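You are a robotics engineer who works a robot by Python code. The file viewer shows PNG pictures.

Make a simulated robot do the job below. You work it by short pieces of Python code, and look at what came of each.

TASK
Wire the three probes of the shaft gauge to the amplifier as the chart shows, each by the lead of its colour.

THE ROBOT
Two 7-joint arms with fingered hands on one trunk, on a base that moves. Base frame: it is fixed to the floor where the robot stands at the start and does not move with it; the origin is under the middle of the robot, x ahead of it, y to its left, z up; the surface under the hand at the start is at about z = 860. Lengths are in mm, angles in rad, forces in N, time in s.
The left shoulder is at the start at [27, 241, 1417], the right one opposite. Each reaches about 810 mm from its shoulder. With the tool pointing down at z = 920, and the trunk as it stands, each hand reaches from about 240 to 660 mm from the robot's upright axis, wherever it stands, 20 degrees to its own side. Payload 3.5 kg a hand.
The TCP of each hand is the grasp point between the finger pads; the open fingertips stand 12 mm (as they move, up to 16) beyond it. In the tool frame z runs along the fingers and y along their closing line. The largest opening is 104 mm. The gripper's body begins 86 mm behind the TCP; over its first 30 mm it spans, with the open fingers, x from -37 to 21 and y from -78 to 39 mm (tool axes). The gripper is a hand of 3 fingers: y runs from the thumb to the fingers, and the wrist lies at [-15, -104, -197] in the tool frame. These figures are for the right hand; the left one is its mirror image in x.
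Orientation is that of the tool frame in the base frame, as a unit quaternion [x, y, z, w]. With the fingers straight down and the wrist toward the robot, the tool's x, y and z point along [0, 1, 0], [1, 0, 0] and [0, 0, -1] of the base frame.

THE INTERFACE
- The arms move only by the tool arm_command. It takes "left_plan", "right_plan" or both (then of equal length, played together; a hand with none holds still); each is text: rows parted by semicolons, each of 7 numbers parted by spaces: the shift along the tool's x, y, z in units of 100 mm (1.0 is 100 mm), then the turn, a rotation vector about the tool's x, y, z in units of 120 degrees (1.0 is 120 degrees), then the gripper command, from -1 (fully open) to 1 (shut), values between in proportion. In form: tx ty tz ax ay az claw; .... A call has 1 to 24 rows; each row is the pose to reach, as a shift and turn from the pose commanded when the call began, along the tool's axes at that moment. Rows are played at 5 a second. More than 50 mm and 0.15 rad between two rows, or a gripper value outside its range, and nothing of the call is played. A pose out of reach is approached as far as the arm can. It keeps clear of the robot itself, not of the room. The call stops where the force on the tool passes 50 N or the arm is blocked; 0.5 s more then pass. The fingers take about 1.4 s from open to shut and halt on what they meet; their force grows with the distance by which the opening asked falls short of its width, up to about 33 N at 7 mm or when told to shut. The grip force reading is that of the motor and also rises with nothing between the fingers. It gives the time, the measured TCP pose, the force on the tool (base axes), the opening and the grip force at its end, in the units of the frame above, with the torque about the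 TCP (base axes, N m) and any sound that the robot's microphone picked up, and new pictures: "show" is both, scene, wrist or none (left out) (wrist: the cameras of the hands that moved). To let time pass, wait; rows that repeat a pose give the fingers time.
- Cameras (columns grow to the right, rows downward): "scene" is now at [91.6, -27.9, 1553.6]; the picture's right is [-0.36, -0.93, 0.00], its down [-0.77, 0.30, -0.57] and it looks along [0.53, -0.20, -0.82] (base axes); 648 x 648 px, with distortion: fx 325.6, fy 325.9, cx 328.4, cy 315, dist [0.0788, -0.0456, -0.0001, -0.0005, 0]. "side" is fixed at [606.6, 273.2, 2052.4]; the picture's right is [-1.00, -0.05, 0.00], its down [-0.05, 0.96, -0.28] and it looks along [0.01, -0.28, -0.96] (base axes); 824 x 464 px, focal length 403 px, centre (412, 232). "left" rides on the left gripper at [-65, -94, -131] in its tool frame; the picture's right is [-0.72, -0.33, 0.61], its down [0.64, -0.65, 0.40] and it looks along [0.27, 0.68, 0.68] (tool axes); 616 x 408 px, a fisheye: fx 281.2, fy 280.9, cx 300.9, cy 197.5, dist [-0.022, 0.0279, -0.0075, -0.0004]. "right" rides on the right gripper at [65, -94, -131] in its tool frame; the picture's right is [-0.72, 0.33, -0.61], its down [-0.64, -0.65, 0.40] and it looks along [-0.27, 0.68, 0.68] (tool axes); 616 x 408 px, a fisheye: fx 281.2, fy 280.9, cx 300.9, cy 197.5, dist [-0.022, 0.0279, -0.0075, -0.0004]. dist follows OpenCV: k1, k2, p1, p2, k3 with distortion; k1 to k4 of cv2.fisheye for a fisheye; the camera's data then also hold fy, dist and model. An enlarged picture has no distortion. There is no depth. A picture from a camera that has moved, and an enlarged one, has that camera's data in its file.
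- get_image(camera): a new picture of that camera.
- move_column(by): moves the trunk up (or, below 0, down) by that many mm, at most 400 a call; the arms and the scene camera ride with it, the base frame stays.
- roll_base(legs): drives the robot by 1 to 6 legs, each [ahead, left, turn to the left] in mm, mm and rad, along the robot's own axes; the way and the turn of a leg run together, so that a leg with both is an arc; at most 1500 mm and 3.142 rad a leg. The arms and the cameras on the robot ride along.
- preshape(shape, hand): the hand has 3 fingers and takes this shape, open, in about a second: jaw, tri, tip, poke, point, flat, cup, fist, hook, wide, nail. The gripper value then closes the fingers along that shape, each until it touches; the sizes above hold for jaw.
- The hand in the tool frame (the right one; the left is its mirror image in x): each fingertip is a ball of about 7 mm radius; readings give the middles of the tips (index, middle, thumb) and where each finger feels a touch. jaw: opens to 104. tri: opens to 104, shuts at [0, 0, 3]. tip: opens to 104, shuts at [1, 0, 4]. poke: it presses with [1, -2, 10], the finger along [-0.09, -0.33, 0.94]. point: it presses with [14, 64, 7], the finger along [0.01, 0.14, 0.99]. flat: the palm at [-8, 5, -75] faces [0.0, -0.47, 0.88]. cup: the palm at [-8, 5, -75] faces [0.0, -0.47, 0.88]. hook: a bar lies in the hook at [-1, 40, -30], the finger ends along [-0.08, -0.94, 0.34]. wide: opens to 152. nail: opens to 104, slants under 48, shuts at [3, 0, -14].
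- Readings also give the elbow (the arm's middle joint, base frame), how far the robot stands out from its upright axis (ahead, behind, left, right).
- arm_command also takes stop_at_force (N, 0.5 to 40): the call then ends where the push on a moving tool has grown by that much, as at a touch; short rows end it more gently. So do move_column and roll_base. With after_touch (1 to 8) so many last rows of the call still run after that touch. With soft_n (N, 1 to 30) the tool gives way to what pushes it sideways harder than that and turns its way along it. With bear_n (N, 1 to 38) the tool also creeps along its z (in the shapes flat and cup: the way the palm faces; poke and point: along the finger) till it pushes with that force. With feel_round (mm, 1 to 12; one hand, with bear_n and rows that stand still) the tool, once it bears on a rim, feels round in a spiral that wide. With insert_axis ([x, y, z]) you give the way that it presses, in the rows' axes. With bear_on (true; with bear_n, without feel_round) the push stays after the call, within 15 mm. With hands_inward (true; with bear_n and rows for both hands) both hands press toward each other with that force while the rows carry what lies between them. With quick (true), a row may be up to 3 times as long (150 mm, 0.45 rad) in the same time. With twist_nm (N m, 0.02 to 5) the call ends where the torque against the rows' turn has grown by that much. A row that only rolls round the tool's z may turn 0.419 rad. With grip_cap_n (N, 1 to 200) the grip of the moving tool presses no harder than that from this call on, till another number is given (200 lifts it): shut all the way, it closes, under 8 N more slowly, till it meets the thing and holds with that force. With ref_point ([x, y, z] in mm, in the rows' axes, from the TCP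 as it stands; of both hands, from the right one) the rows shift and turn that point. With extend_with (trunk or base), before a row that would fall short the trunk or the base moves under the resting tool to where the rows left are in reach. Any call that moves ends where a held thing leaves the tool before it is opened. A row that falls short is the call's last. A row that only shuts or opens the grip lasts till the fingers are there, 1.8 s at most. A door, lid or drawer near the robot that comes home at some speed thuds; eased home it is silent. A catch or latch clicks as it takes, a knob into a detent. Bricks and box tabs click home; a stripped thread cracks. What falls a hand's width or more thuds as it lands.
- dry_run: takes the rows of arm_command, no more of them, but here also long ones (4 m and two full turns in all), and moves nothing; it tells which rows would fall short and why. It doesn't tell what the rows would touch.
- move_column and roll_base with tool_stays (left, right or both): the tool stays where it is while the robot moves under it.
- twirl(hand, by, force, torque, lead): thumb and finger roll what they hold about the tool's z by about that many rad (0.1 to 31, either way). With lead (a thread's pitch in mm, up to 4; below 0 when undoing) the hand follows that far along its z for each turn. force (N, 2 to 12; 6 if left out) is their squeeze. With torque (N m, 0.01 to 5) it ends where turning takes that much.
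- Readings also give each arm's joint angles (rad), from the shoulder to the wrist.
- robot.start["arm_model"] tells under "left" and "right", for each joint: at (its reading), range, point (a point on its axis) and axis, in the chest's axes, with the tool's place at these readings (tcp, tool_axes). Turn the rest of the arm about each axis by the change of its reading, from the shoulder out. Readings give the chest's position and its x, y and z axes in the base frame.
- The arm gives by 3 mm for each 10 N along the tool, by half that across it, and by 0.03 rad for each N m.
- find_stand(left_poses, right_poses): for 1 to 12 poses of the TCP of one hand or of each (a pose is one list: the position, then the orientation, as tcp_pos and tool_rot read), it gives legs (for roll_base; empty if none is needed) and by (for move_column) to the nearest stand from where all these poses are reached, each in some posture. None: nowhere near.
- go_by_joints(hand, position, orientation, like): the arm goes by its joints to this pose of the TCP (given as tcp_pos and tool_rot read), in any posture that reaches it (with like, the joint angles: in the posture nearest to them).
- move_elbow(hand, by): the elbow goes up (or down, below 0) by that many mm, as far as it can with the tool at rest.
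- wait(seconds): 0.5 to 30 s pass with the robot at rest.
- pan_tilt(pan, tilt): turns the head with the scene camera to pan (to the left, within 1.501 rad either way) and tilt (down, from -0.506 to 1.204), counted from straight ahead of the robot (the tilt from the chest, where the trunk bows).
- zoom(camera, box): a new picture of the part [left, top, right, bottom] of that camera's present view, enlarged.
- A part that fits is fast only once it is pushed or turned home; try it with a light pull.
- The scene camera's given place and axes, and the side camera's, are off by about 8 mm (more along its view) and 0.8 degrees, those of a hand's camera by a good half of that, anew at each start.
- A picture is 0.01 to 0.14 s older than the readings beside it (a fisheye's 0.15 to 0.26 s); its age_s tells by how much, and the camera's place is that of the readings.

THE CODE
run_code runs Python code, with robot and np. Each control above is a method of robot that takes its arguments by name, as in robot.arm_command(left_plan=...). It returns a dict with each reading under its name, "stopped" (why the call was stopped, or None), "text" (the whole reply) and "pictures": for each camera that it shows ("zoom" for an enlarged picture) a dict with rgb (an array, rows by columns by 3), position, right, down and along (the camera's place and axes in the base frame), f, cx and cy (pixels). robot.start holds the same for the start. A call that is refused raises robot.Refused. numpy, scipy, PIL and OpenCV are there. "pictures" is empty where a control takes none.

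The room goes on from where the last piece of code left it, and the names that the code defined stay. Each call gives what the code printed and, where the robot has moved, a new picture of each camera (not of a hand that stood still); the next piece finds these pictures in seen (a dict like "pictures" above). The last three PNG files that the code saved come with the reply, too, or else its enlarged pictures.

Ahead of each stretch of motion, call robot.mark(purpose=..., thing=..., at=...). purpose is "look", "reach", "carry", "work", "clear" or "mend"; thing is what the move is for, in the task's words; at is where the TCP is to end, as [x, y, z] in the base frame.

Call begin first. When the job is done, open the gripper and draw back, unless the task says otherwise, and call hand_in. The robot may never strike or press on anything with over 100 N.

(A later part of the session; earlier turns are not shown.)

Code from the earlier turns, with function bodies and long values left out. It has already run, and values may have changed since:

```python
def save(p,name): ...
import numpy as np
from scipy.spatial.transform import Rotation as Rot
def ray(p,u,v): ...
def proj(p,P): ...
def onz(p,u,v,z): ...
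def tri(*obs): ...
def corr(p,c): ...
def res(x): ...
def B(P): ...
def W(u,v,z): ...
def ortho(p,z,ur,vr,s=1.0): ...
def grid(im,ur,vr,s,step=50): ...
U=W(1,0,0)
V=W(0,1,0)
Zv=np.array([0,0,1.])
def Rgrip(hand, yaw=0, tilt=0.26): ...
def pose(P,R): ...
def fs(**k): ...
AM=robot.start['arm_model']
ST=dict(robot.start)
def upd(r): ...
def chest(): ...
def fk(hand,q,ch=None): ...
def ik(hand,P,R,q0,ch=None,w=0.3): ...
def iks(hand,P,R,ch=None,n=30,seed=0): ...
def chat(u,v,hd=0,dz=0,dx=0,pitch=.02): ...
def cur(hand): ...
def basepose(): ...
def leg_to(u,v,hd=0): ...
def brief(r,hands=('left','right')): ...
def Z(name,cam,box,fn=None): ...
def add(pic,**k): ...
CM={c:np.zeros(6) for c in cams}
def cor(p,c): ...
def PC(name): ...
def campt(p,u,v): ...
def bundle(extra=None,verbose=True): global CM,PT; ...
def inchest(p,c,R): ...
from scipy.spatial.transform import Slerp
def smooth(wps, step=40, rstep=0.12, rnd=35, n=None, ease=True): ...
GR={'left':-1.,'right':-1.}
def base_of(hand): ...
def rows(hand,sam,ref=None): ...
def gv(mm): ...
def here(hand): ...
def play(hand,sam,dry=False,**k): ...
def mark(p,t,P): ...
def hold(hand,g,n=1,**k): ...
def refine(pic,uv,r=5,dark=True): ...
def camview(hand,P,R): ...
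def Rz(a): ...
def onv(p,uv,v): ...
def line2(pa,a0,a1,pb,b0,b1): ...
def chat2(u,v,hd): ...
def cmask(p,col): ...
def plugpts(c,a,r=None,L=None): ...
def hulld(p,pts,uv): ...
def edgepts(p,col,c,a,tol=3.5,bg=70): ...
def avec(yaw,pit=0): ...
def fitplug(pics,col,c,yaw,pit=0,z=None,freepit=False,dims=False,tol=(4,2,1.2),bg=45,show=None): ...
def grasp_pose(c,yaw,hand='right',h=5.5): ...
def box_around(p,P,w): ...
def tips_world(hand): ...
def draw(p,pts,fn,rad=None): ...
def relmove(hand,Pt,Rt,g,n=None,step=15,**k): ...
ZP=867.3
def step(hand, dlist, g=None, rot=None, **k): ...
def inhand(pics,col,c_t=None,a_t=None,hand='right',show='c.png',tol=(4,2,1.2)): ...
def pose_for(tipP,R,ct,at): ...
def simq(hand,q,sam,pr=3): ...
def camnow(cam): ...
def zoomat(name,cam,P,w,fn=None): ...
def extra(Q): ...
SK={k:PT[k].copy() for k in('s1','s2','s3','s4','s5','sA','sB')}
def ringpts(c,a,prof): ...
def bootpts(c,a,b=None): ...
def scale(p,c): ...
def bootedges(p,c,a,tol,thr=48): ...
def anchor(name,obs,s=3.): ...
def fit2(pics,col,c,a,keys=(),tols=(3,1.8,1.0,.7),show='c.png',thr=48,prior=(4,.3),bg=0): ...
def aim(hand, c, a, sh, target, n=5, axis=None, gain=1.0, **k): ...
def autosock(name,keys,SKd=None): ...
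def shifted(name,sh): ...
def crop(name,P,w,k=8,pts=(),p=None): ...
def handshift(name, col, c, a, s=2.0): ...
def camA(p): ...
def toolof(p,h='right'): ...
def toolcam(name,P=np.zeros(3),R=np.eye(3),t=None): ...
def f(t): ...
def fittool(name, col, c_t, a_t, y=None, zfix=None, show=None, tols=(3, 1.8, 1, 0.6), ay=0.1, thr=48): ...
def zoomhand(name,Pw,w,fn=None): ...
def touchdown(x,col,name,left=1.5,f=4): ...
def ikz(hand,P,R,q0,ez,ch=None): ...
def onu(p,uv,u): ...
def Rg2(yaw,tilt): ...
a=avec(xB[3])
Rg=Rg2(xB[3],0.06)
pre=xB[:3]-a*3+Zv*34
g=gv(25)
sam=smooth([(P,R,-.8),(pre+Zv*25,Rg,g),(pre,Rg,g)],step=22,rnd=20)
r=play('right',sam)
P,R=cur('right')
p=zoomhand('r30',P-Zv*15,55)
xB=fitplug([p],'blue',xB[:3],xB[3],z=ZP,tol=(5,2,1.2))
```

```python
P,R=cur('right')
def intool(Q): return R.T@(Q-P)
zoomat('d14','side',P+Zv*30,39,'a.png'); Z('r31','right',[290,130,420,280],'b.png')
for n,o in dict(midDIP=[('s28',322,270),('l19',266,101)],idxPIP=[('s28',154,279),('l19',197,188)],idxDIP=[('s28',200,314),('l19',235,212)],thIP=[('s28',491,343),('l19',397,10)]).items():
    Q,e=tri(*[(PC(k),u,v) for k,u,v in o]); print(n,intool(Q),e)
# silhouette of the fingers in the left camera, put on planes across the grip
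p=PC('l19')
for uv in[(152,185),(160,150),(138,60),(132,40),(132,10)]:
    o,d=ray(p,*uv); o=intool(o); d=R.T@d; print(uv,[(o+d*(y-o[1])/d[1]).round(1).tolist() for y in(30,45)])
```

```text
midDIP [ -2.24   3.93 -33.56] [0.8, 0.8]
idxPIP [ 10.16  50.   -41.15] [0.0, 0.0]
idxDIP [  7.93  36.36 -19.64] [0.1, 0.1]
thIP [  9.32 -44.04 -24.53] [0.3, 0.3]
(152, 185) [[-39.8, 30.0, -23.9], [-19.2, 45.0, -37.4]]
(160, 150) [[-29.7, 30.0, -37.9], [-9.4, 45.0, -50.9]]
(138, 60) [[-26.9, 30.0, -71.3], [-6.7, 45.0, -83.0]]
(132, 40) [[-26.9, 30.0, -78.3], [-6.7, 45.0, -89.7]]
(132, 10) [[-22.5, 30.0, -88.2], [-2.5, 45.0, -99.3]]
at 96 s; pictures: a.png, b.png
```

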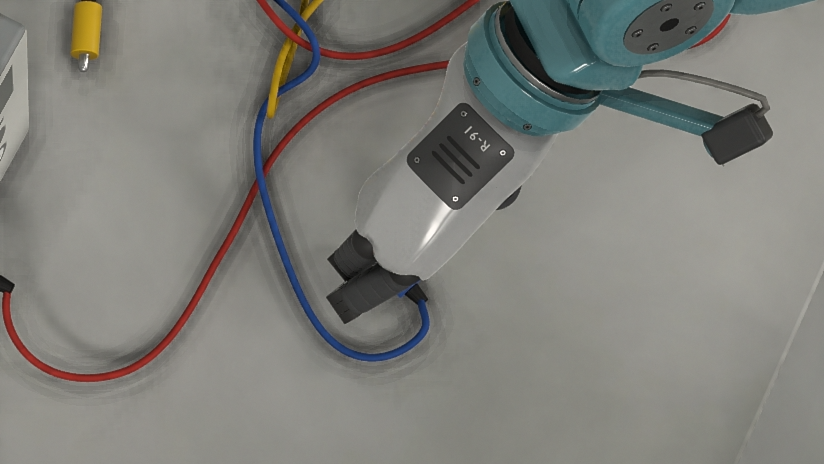

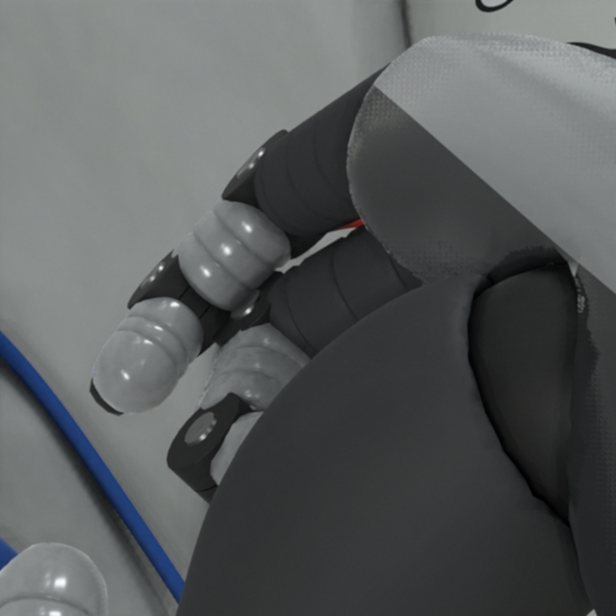

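```python
PINCH=np.array([1.9,-1.2,-14.])
def nail_pose(x,phi,back=6.8,h=0.8):
    a=avec(x[3]); Rg=Rgrip('right',x[3],phi); return x[:3]-a*back+Zv*h-Rg@PINCH,Rg
def naildown(x,col,name,phi,f=3.5,back=6.8):
    Pg,Rg=nail_pose(x,phi,back); P,R=cur('right'); g=GR['right']; d=Pg-P; dh=d-Zv*d[2]
    ks=(.2,.45,.7,.88,1.0) if abs(d[2])>25 else (.35,.7,1.)
    sam=[(P+dh*min(1,k*1.8)+Zv*d[2]*k,Rg if k>.3 else Slerp([0,1],Rot.from_matrix([R,Rg]))(.5).as_matrix(),g) for k in ks]+[(Pg-Zv*k,Rg,g) for k in(1.2,2.4,3.6,4.8,6)]
    r=play('right',sam,stop_at_force=f); print(r['right_fingertips'],r.get('right_touch'))
    P,R=cur('right'); Z(name,'right',[245,195,365,315]); p=toolcam(name,P,R); tw=tips_world('right')[[0,2]]; draw(p,tw,'a.png',7)
    x=fitplug([p],col,x[:3],x[3],z=tw[:,2].min()-8.0+7.33,tol=(4,2,1.2)); a=avec(x[3])
    print('tips along',(tw-x[:3])@a,'left',(tw-x[:3])@np.cross(Zv,a),'z',tw[:,2],'plug in tool',R.T@(x[:3]-P),R.T@a)
    return x
xB=naildown(xB,'blue','r32',.12)
zoomat('s29','scene',xB[:3],54,'b.png')
```

```text
t 99.0 stopped stopped in row 8 (right hand): the force on the tool changed by as much as was asked; the commanded pose now lies on the row's line, as far along as the tool got
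right uvz [423.57 143.35 853.9 ] F [-0.91 -0.42  2.2 ] T [ 0.04 -0.02  0.02] open 24.7 gf 0.1 q [-0.62, 0.639, 0.195, 2.229, 0.836, -0.913, -0.572] elb [ 163. -122. 1087.]
 err [-2.57 -0.24  5.47] rot 0.008
  > right joints allow a turn about the tool's z of: [0.873, -4.363]
  > stopped in row 8 (right hand): the force on the tool changed by as much as was asked; the commanded pose now lies on the row's line, as far along as the tool got
[[2.6, 19.0, -13.8], [-9.4, -3.2, -46.8], [2.0, -20.6, -15.4]] [[6.0, 15.1, -7.8], None, None]
blue uvz [428.56 141.98 866.48] yaw -0.401 pit 0.0 r,L [ 7.33 28.6 ] n [242] rms 0.19
tips along [-9.77 -8.49] left [ 18.31 -21.26] z [867.15 869.11] plug in tool [ -6.6    0.48 -11.89] [-0.99 -0.02  0.12]
at 99 s; pictures: scene, right, side, a.png, b.png
```

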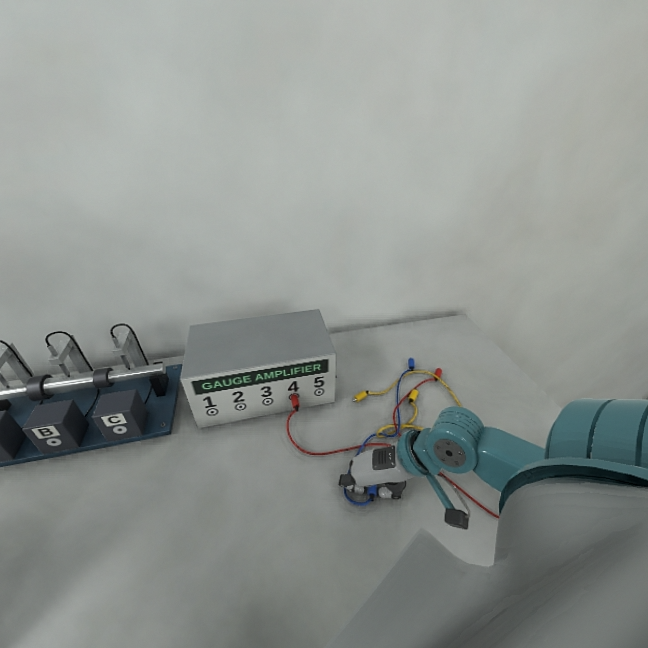

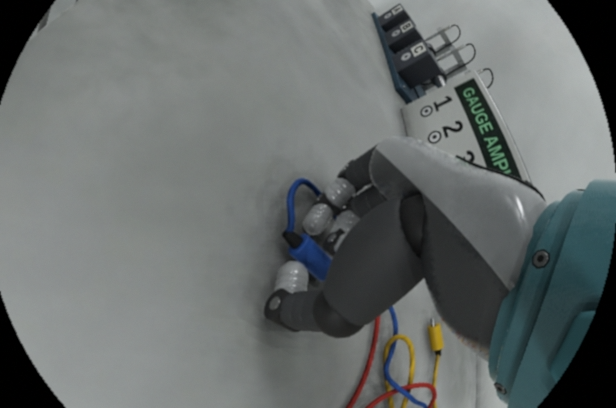

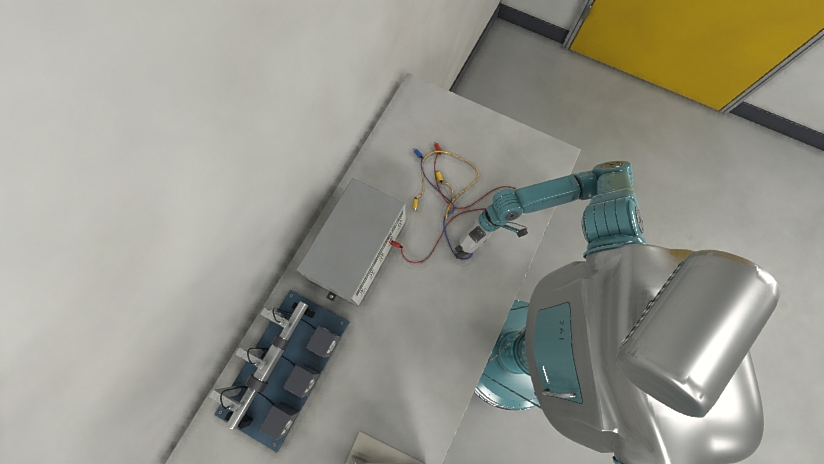

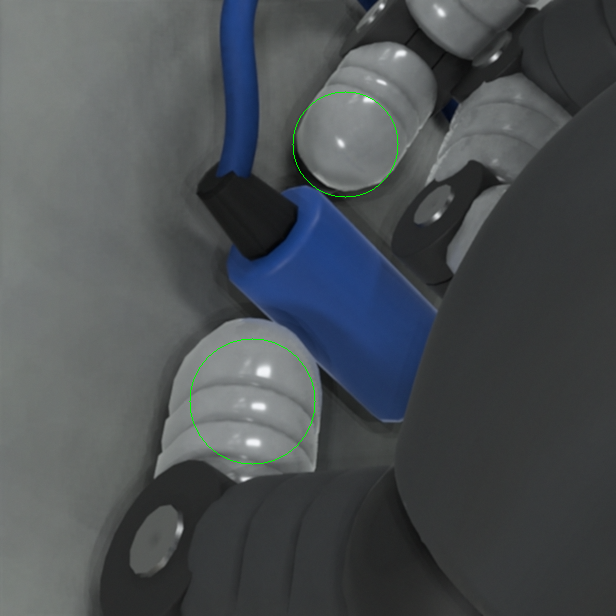

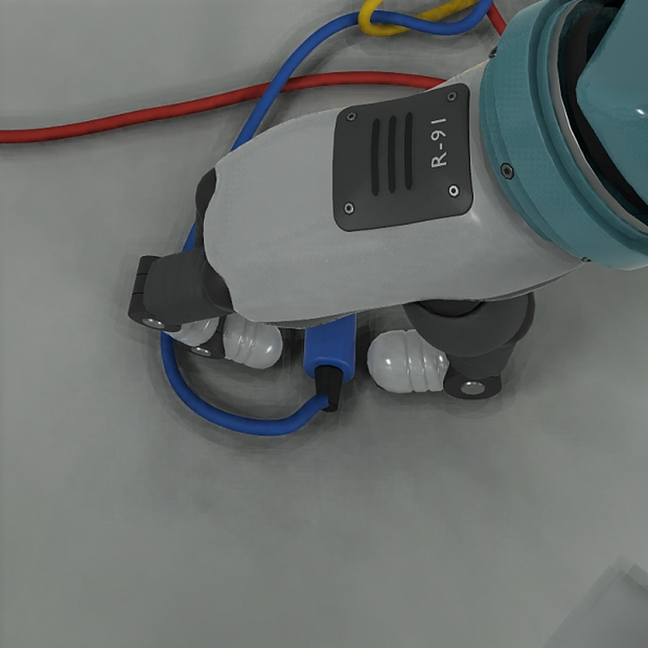

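```python
a=avec(xB[3]); d=a*1.5
r=step('right',[d,d,d],g=[GR['right'],1,1],grip_cap_n=5,bear_n=3); print(r['right_fingertips'],r.get('right_touch'))
Z('r33','right',[245,195,365,315])
ct,at=fittool('r33','blue',np.array([-5.5,-1.,-13.]),np.array([-.99,0,.12]),y=-1.,show='a.png')
zoomat('s30','scene',xB[:3],54,'b.png')
```

```text
t 101.1 stopped None
right uvz [426.2  142.92 853.3 ] F [-0.38  0.82  2.8 ] T [0.04 0.01 0.01] open 10.8 gf 5.0 q [-0.618, 0.642, 0.197, 2.222, 0.845, -0.906, -0.578] elb [ 161. -126. 1089.]
 err [ 1.25  0.16 -0.6 ] rot 0.004
  > right joints allow a turn about the tool's z of: [0.873, -4.363]
[[2.9, 10.7, -14.8], [-9.5, -3.5, -55.7], [2.8, -13.9, -14.5]] [[3.5, 9.9, -12.2], None, [2.9, -8.1, -15.3]]
r33 centre [ -2.42  -1.   -14.93] axis [-0.99  0.03  0.13]
at 101 s; pictures: scene, right, side, a.png, b.png
```

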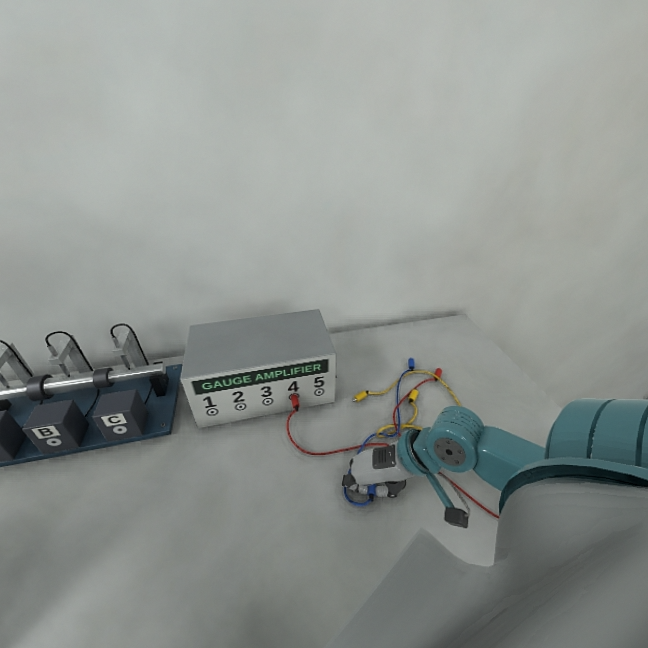

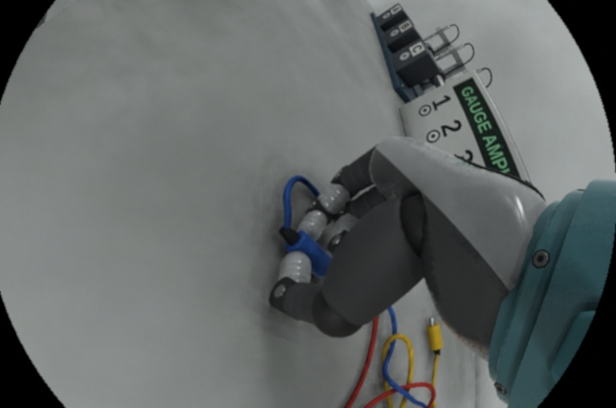

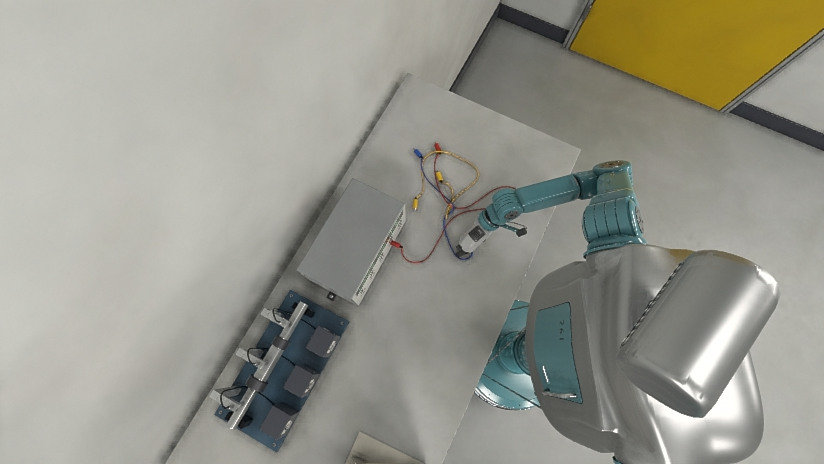

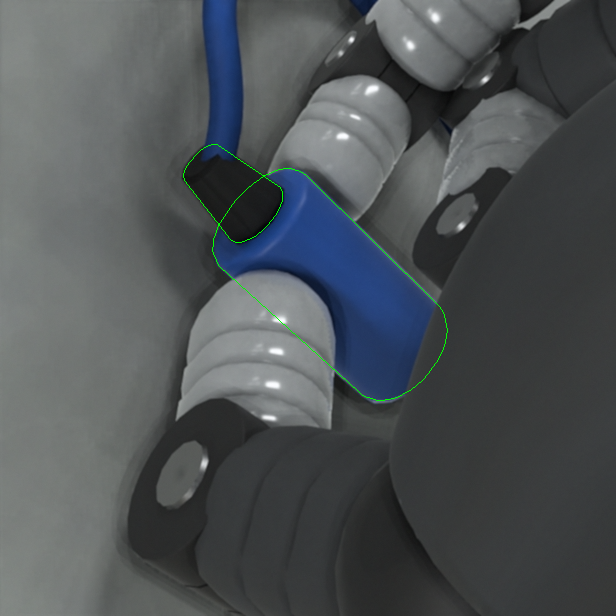

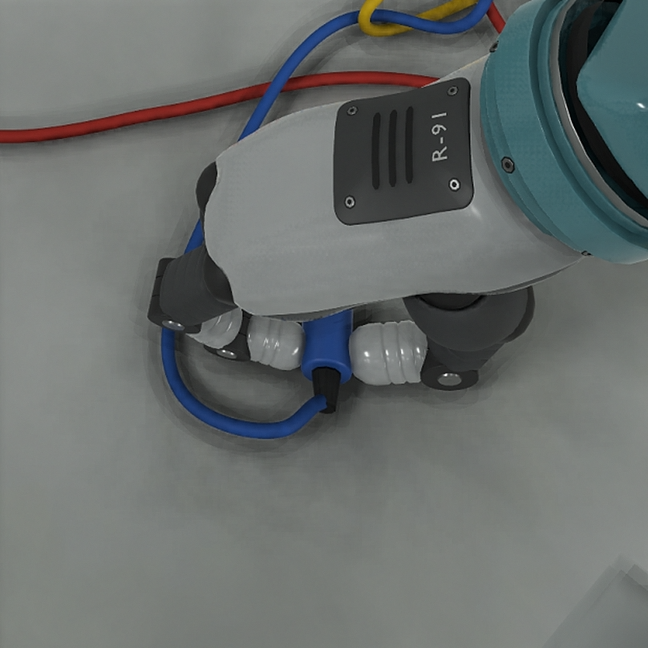

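```python
P,R=cur('right'); mark('carry','blue lead',W(610,584,889))
sam=[(P,R,1),(P+Zv*6,R,1),(P+Zv*14,R,1)]+smooth([(P+Zv*14,R,1),(P+Zv*60+V*10,R,1),(W(445,235,955),Rgrip('right',-.33,.13),1),(W(472,355,960),Rgrip('right',-.25,.14),1)],step=22,rnd=30); print(len(sam))
q=simq('right',np.array(ST['right_joint angles']),sam,4)
r=play('right',sam,grip_cap_n=12); print(r['right_fingertips'],r.get('right_touch'))
Z('r34','right',[245,195,365,315])
ct,at=fittool('r34','blue',ct,at,y=-1.,show='a.png')
```

```text
18
    [426. 143. 853.] [-0.62  0.64  0.2   2.22  0.84 -0.91 -0.58] 0.0 [ 164. -125. 1087.]
    [426. 148. 891.] [-0.62  0.67  0.26  2.34  0.86 -1.   -0.49] 0.0 [ 170. -131. 1093.]
    [438. 203. 939.] [-0.35  0.7   0.11  2.43  0.78 -1.24 -0.29] 0.0 [ 225. -106. 1070.]
    [454. 277. 957.] [ 0.03  0.6  -0.17  2.36  0.67 -1.42 -0.2 ] 0.0 [ 284.  -39. 1038.]
    [471. 349. 960.] [ 0.27  0.45 -0.36  2.19  0.58 -1.49 -0.21] 0.0 [ 319.   32. 1025.]
    [472. 355. 960.] [ 0.29  0.44 -0.38  2.18  0.57 -1.49 -0.21] 0.0 [ 322.   38. 1025.]
t 105.1 stopped None
right uvz [471.4  352.32 959.  ] F [ 0.59  0.16 -0.2 ] T [ 0.02  0.01 -0.01] open 9.5 gf 12.2 q [0.3, 0.469, -0.4, 2.18, 0.592, -1.475, -0.182] elb [ 327.   33. 1030.]
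 err [-0.6  -2.68 -1.  ] rot 0.005
  > right joints allow a turn about the tool's z of: [1.396, -3.665]
[[3.5, 11.4, -13.8], [-8.1, -1.8, -59.2], [3.7, -13.0, -15.9]] [[4.8, 6.8, -14.0], None, [2.9, -8.2, -14.7]]
r34 centre [ -1.81  -1.   -15.5 ] axis [-0.99  0.08  0.14]
at 105 s; pictures: scene, right, side, a.png
```

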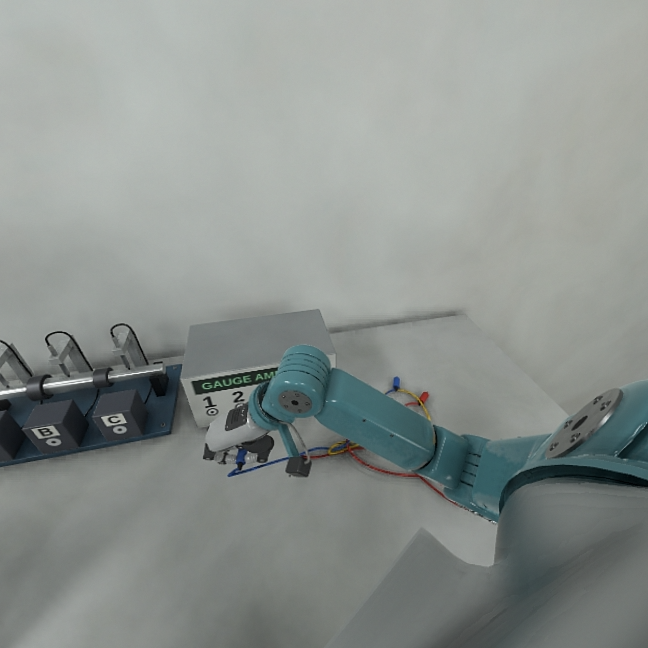

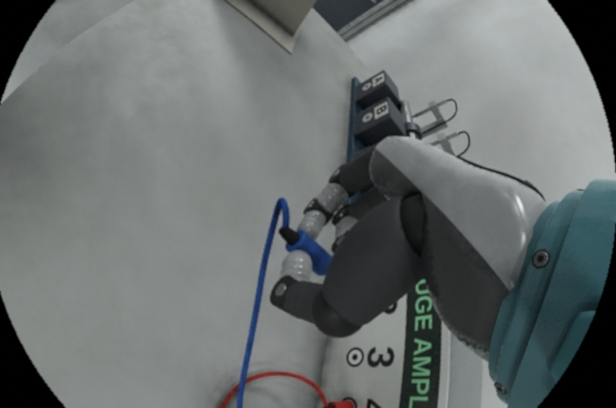

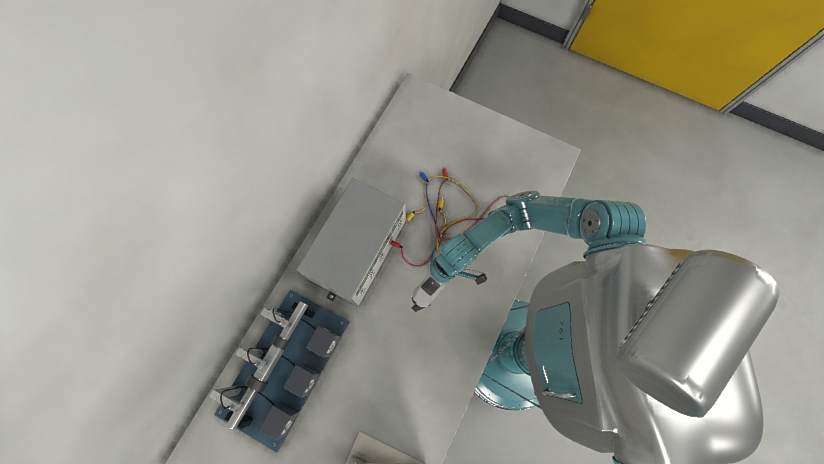

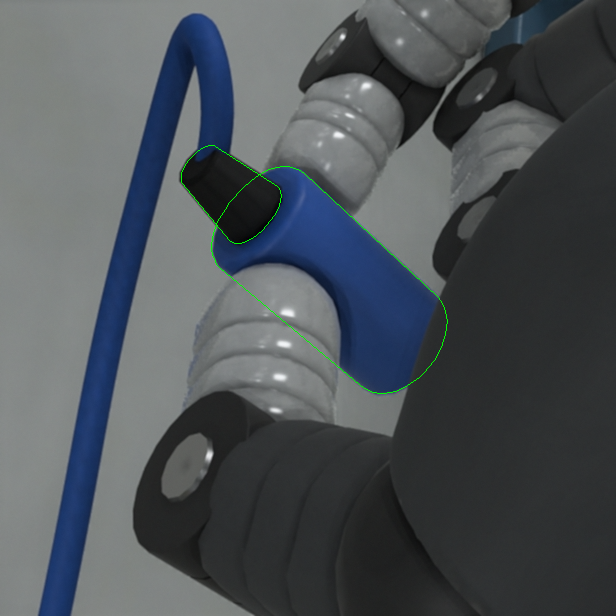

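```python
r=brief(robot.roll_base(legs=[leg_to(30,400,.75)])); print(basepose()); print(r['right_fingertips'],r.get('right_touch'))
Z('r35','right',[245,195,365,315])
ct,at=fittool('r35','blue',ct,at,y=-1.,show='a.png')
```

```text
t 106.7 stopped None
left uvz [  86.82  854.67 1117.4 ] F [0.2  0.98 0.1 ] T [-0.   -0.01  0.02] open 47.7 gf 0.1 q [0.476, 1.627, -0.34, 2.258, 1.89, -0.977, -0.403] elb [-286.  843. 1308.]
right uvz [441.08 571.65 957.5 ] F [ 0.57 -0.51 -0.1 ] T [-0.03  0.03  0.05] open 9.5 gf 12.5 q [0.298, 0.469, -0.398, 2.18, 0.592, -1.473, -0.182] elb [ 379.  220. 1028.]
(np.float64(32.817090770677055), np.float64(402.6708811838139), np.float64(0.7497044872159482))
[[3.5, 11.4, -13.8], [-8.1, -1.8, -59.2], [3.7, -13.0, -15.9]] [[3.5, 7.1, -14.2], None, [2.8, -8.2, -15.1]]
r35 centre [ -1.82  -1.   -15.3 ] axis [-0.99  0.07  0.15]
at 107 s; pictures: scene, right, left, side, a.png
```

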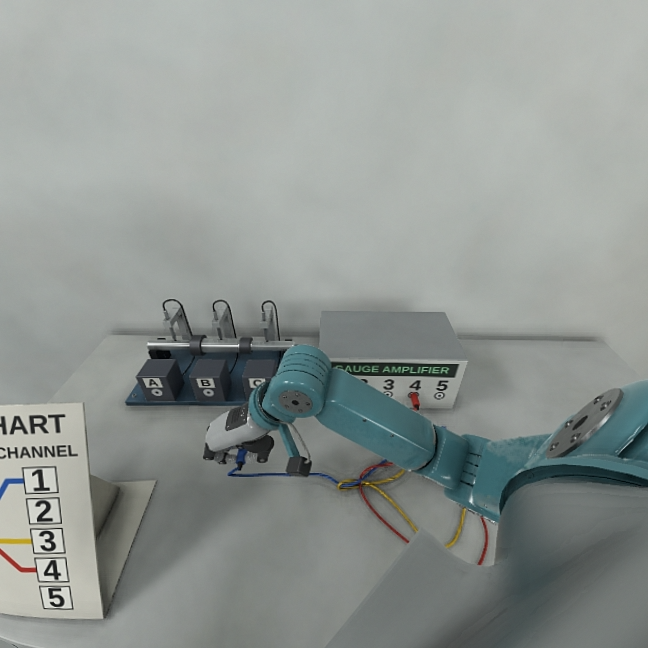

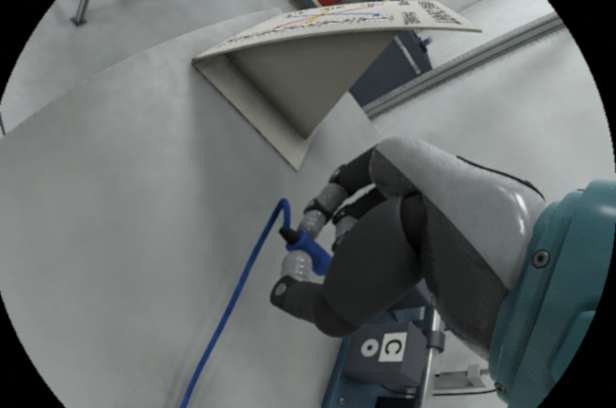

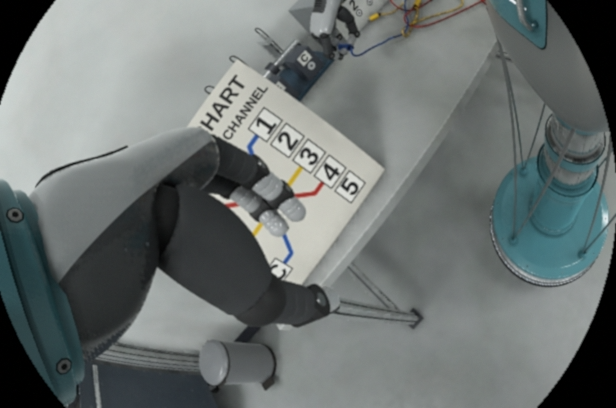

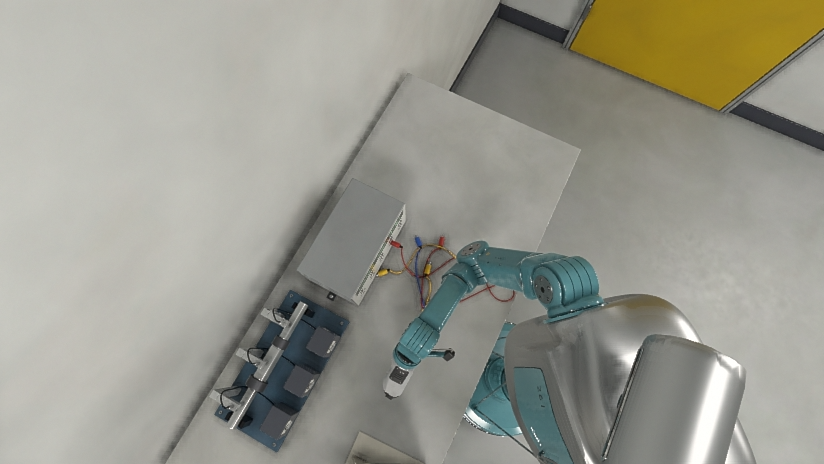

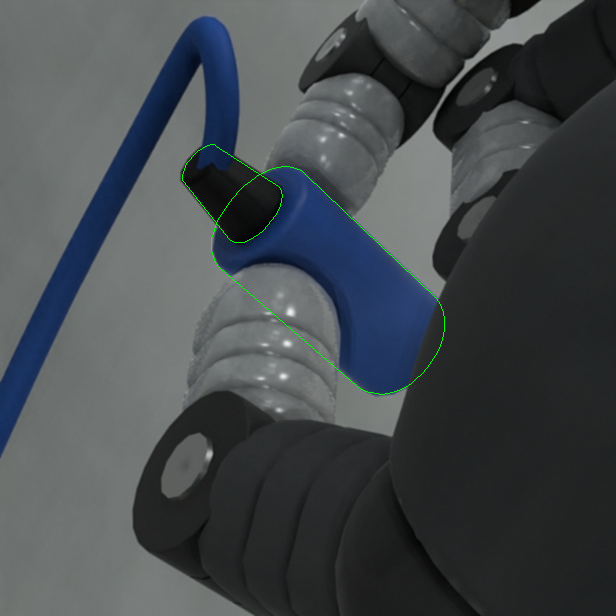

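```python
import inspect
print({k:B(v) for k,v in SK.items()}); print(CM); print(PINCH, ct, at); print(list(seen.keys()))
save(seen['scene'],'a.png'); save(seen['side'],'b.png')
r=robot.get_image(camera='left'); save(r['pictures']['left'],'c.png')
```

```text
{'s1': array([629.06, 417.96, 903.54]), 's2': array([629.3 , 361.96, 903.54]), 's3': array([629.56, 305.95, 903.55]), 's4': array([629.8 , 249.95, 903.54]), 's5': array([630.05, 193.95, 903.54]), 'sA': array([628.43, 806.02, 901.18]), 'sB': array([629.23, 695.44, 901.18])}
{'scene': array([ -3.78,   6.1 , -13.56,   0.  ,  -0.01,  -0.02]), 'side': array([-0.26,  4.14, -3.4 ,  0.01,  0.01,  0.01]), 'left': array([ 1.82, -1.49,  8.04, -0.  ,  0.01,  0.  ]), 'right': array([-0.29, -1.08, -0.59,  0.  ,  0.01, -0.  ])}
[  1.9  -1.2 -14. ] [ -1.82  -1.   -15.3 ] [-0.99  0.07  0.15]
['scene', 'right', 'left', 'side']
at 107 s; pictures: a.png, b.png, c.png
```

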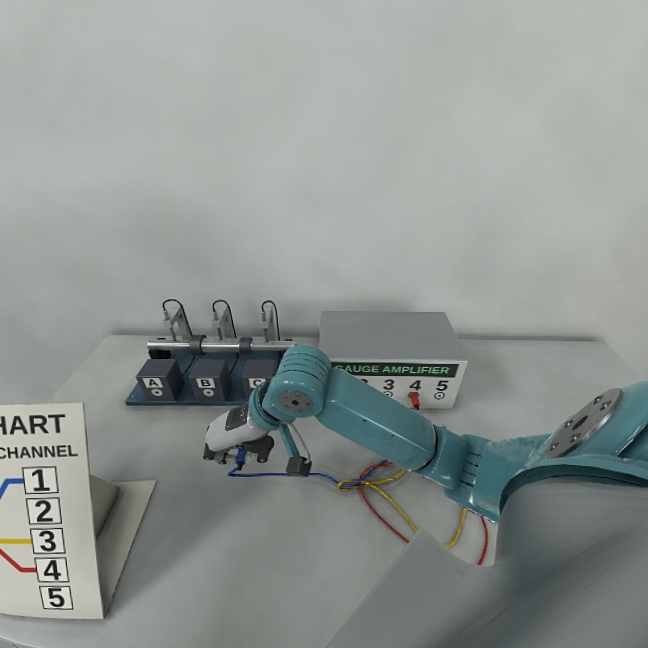

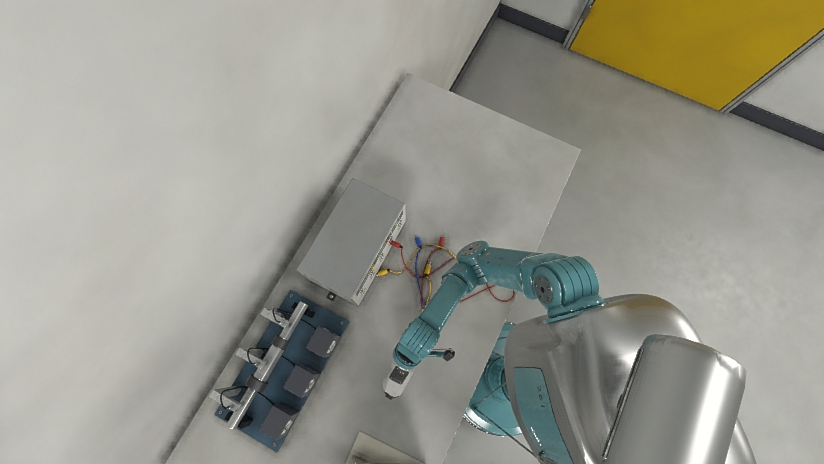

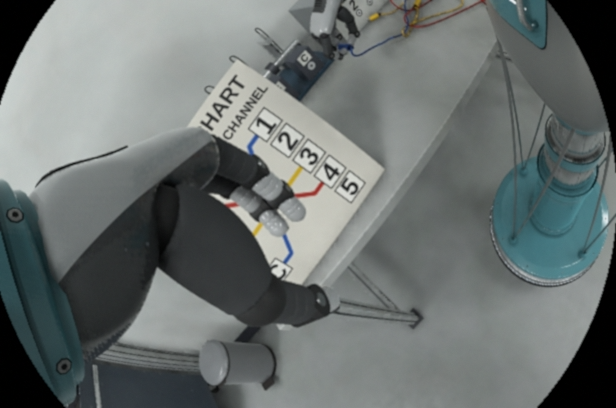

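```python
SK['sC']=W(629.8,584.8,901.2)
zoomat('s31','scene',W(629,650,901),170,'a.png')
zoomat('l20','left',W(600,585,910),110,'b.png')
r=robot.get_image(camera='right'); save(r['pictures']['right'],'c.png')
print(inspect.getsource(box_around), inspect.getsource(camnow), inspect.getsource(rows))
```

```text
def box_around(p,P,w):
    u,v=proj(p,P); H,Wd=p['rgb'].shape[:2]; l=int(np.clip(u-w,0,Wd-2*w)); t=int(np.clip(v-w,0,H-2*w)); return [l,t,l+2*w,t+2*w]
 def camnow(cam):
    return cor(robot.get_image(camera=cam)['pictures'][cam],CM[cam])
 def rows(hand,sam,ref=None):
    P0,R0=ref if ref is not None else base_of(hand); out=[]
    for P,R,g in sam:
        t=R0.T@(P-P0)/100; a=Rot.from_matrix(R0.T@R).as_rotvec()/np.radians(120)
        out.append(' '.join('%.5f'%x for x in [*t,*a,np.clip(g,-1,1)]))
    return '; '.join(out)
at 107 s; pictures: a.png, b.png, c.png
```

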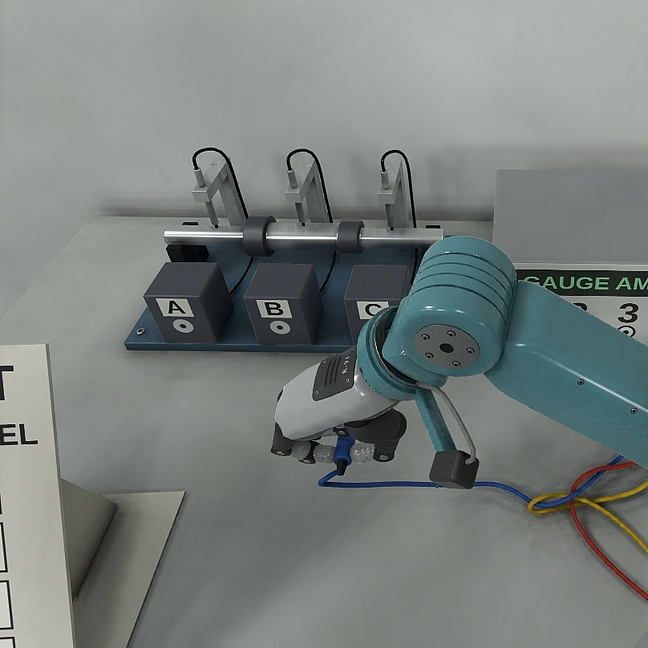

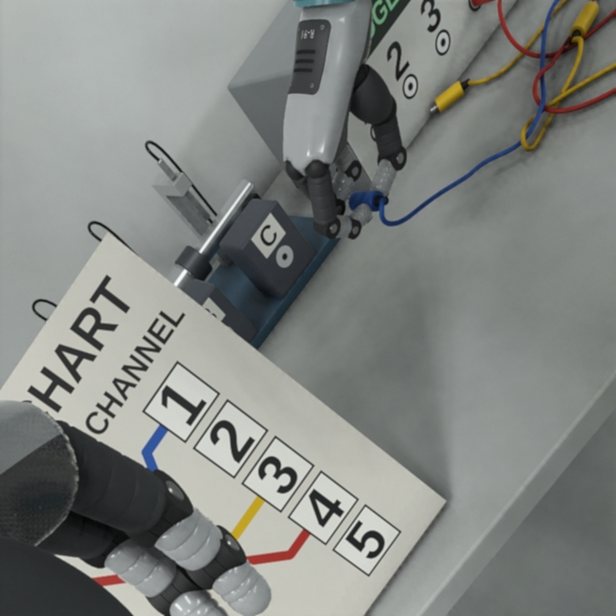

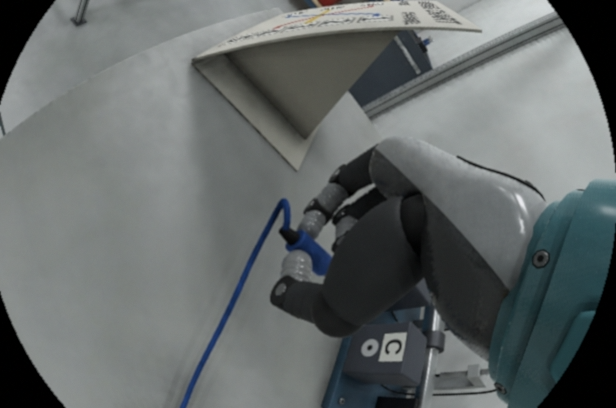

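```python
P,R=cur('right')
pr=zoomhand('r36',SK['sC'],45)
zoomat('l21','left',SK['sC'],35)
uvr=refine('r36',refine('r36',proj(pr,SK['sC']),25),22); 
pl=PC('l21'); 
print(proj(pr,SK['sC']),uvr,proj(pl,SK['sC']))
draw(pr,[SK['sC']],'a.png'); draw(pl,[SK['sC']],'b.png')
Z('r37','right',[245,195,365,315]); ct,at=fittool('r37','blue',ct,at,y=-1,show='c.png')
```

```text
[278.97 272.98] (287.5, 258.9) [302.5 339.4]
r37 centre [ -1.82  -1.01 -15.31] axis [-0.99  0.07  0.15]
at 107 s; pictures: a.png, b.png, c.png
```

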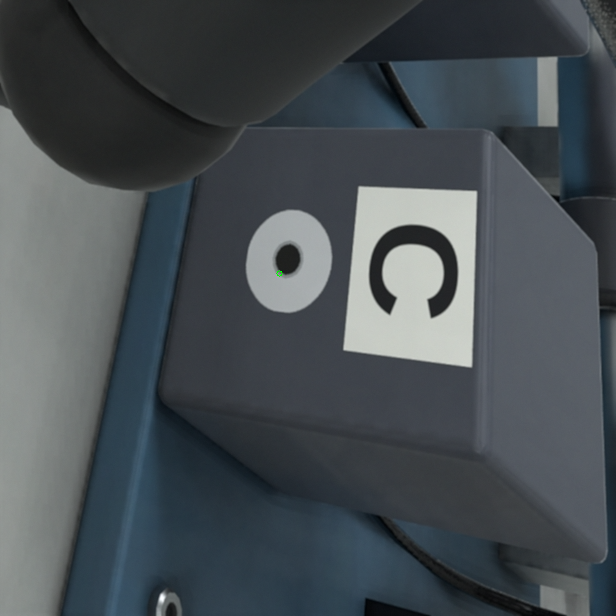

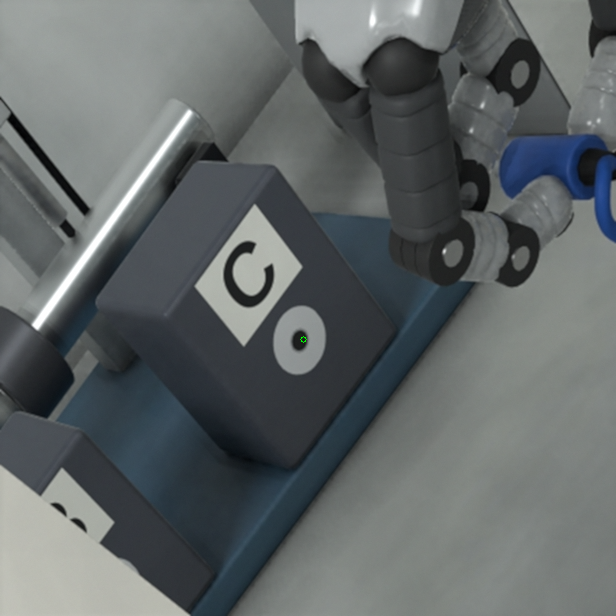

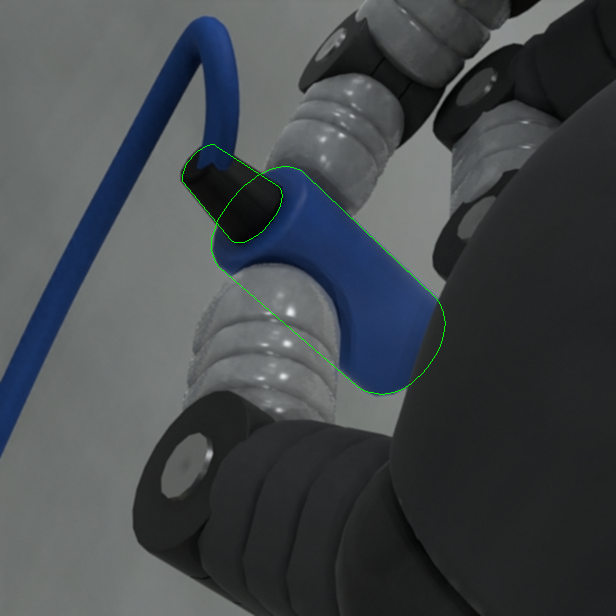

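```python
uvl=refine('l21',refine('l21',(299,340),16),14)
Pc,e=tri((pr,*uvr),(pl,*uvl)); print(uvl,B(Pc),e, onu(pr,uvr,629.8), onu(pl,uvl,629.8))
print(ST['right_fingertips'], ST['right_contact_force'])
P,R=cur('right'); a=R@at; c=P+R@ct; print('plug',B(c),B(a),'tip',B(c+a*23.3))
for lean in(.15,.2,.23):
    Rn=Rgrip('right',0,lean); an=Rn@at; yaw=np.arctan2(an@V,an@U); Rn=Rgrip('right',-yaw,lean)
    Pn=pose_for(SK['sC']+U*9,Rn,ct,at)
    print(lean,'yaw',-yaw,B(Rn@at),'TCP seated',B(Pn),'tips',[B(Pn+Rn@np.array(t)) for t in ST['right_fingertips']])
    q,e=ik('right',Pn,Rn,np.array(ST['right_joint angles']),w=1.); print(q,e, np.linalg.norm(fk('right',q)[2][5]-fk('right',q)[2][0]))
print(AM['right']['range'])
```

```text
(299.2, 340.1) [627.11 586.98 904.1 ] [0.5, 0.5] [629.8  588.01 902.95] [629.8  585.86 902.11]
[[3.5, 11.4, -13.8], [-8.1, -1.8, -59.2], [3.7, -13.0, -15.9]] [0.3, -0.7, -0.1]
plug [440.81 570.71 972.92] [ 1.    0.07 -0.02] tip [464.04 572.41 972.51]
0.15 yaw -0.07391737682442227 [ 1.  0. -0.] TCP seated [616.06 585.77 885.87] tips [array([611.39, 597.54, 899.  ]), array([615.09, 584.03, 945.62]), array([609.08, 573.25, 901.04])]
[ 0.53  0.46 -0.31  1.43  0.78 -1.13 -0.62] 0.010191648752750226 492.63440710933895
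0.2 yaw -0.07399676865070334 [ 1.   -0.    0.05] TCP seated [616.85 585.71 884.76] tips [array([611.54, 597.53, 897.59]), array([612.91, 584.2 , 944.39]), array([609.12, 573.25, 899.6 ])]
[ 0.52  0.47 -0.33  1.46  0.74 -1.1  -0.6 ] 0.009380002370640237 486.27140893349485
0.23 yaw -0.07413319120613153 [1.   0.   0.08] TCP seated [617.35 585.68 884.1 ] tips [array([611.66, 597.53, 896.74]), array([611.63, 584.3 , 943.59]), array([609.18, 573.25, 898.74])]
[ 0.51  0.48 -0.35  1.48  0.71 -1.08 -0.58] 0.008914558090472337 482.63084622555397
[[-1.15192, 2.96706], [-0.40143, 2.56563], [-2.56563, 2.56563], [0.03491, 2.51327], [-2.86234, 2.86234], [-2.00713, 2.00713], [-3.00197, 3.00197]]
at 107 s; pictures: none, as the robot has not moved
```

```python
SK['sC']=W(629.6,586.7,902.4)
p37=toolcam('r37',P,R)
for nm,o1,o2 in(('idxDIP',(332,45),(520,257)),('midPIP',(480,90),(470,188)),('midDIP',(470,228),(520,70))):
    X,e=tri((p37,*o1),(pl,*o2)); print(nm,R.T@(X-P),e)
# plug from left + right
c2,a2=fit2([p37,pl],'blue',P+R@ct,R@at,prior=(2,.1),show='c.png'); print(R.T@(c2-P),R.T@a2)
```

```text
idxDIP [ 12.    27.43 -17.47] [0.0, 0.0]
midPIP [ -1.61  23.1  -32.99] [0.2, 0.2]
midDIP [ -0.74  -3.54 -41.92] [0.7, 0.7]
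blue centre [441.64 571.53 972.09] yaw 0.065 pitch -0.004 tip [464.89 573.06 972.01]
[ -2.53  -0.18 -14.38] [-0.99  0.07  0.14]
at 107 s; pictures: c.png
```

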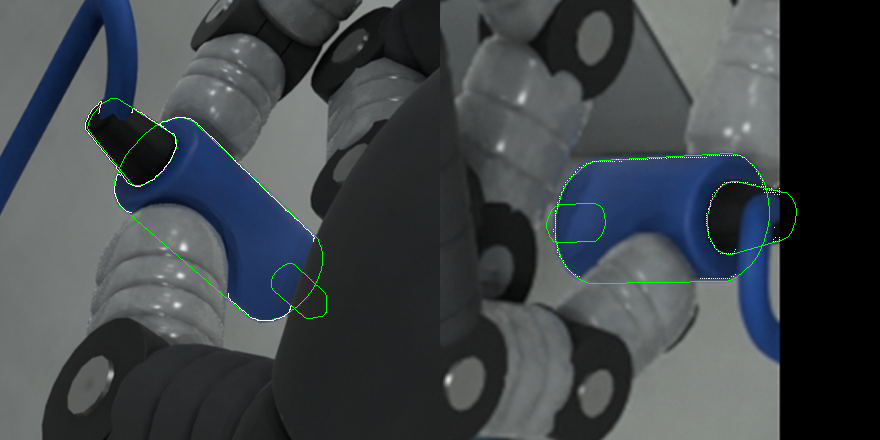

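```python
ct=np.array([-2.2,-0.6,-14.8]); at=np.array([-0.988,0.068,0.145]); at/=np.linalg.norm(at)
Rn=Rgrip('right',-0.04,0.21); print(B(Rn@at))
Pn=pose_for(SK['sC']-U*40,Rn,ct,at); g=GR['right']
P,R=cur('right')
sam=smooth([(P,R,g),(Pn-U*30+Zv*3,Rn,g),(Pn,Rn,g)],step=26,rnd=25)
print(len(sam)); simq('right',np.array(ST['right_joint angles']),sam)
mark('carry','blue lead plug to probe C',pose_for(SK['sC']+U*9,Rn,ct,at))
r=play('right',sam)
P,R=cur('right')
Z('r38','right',[245,195,365,315]); ct1,at1=fittool('r38','blue',ct,at,y=-0.6,show='c.png')
pr=zoomhand('r39',SK['sC']-U*20,50,'a.png'); zoomat('l22','left',SK['sC']-U*25,30,'b.png')
```

```text
[1.   0.03 0.06]
8
    [449. 573. 952.] [ 0.3   0.47 -0.4   2.15  0.59 -1.45 -0.2 ] 0.0 [ 380.  223. 1029.]
    [503. 581. 913.] [ 0.33  0.48 -0.39  1.92  0.6  -1.27 -0.33] 0.0 [ 387.  225. 1033.]
    [560. 587. 887.] [ 0.4   0.48 -0.38  1.68  0.65 -1.14 -0.47] 0.0 [ 401.  238. 1041.]
    [567. 587. 886.] [ 0.42  0.48 -0.37  1.65  0.67 -1.13 -0.49] 0.0 [ 404.  240. 1043.]
t 108.7 stopped None
right uvz [566.8  587.31 887.8 ] F [ 0.36 -0.05 -0.6 ] T [-0.    0.01 -0.02] open 9.4 gf 12.1 q [0.424, 0.487, -0.384, 1.656, 0.672, -1.133, -0.478] elb [ 407.  241. 1047.]
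 err [-0.52  0.7   1.83] rot 0.005
  > right joints allow a turn about the tool's z of: [1.396, -2.269]
r38 centre [ -2.7   -0.63 -13.66] axis [-0.99 -0.05  0.12]
at 109 s; pictures: scene, right, side, c.png, a.png, b.png
```

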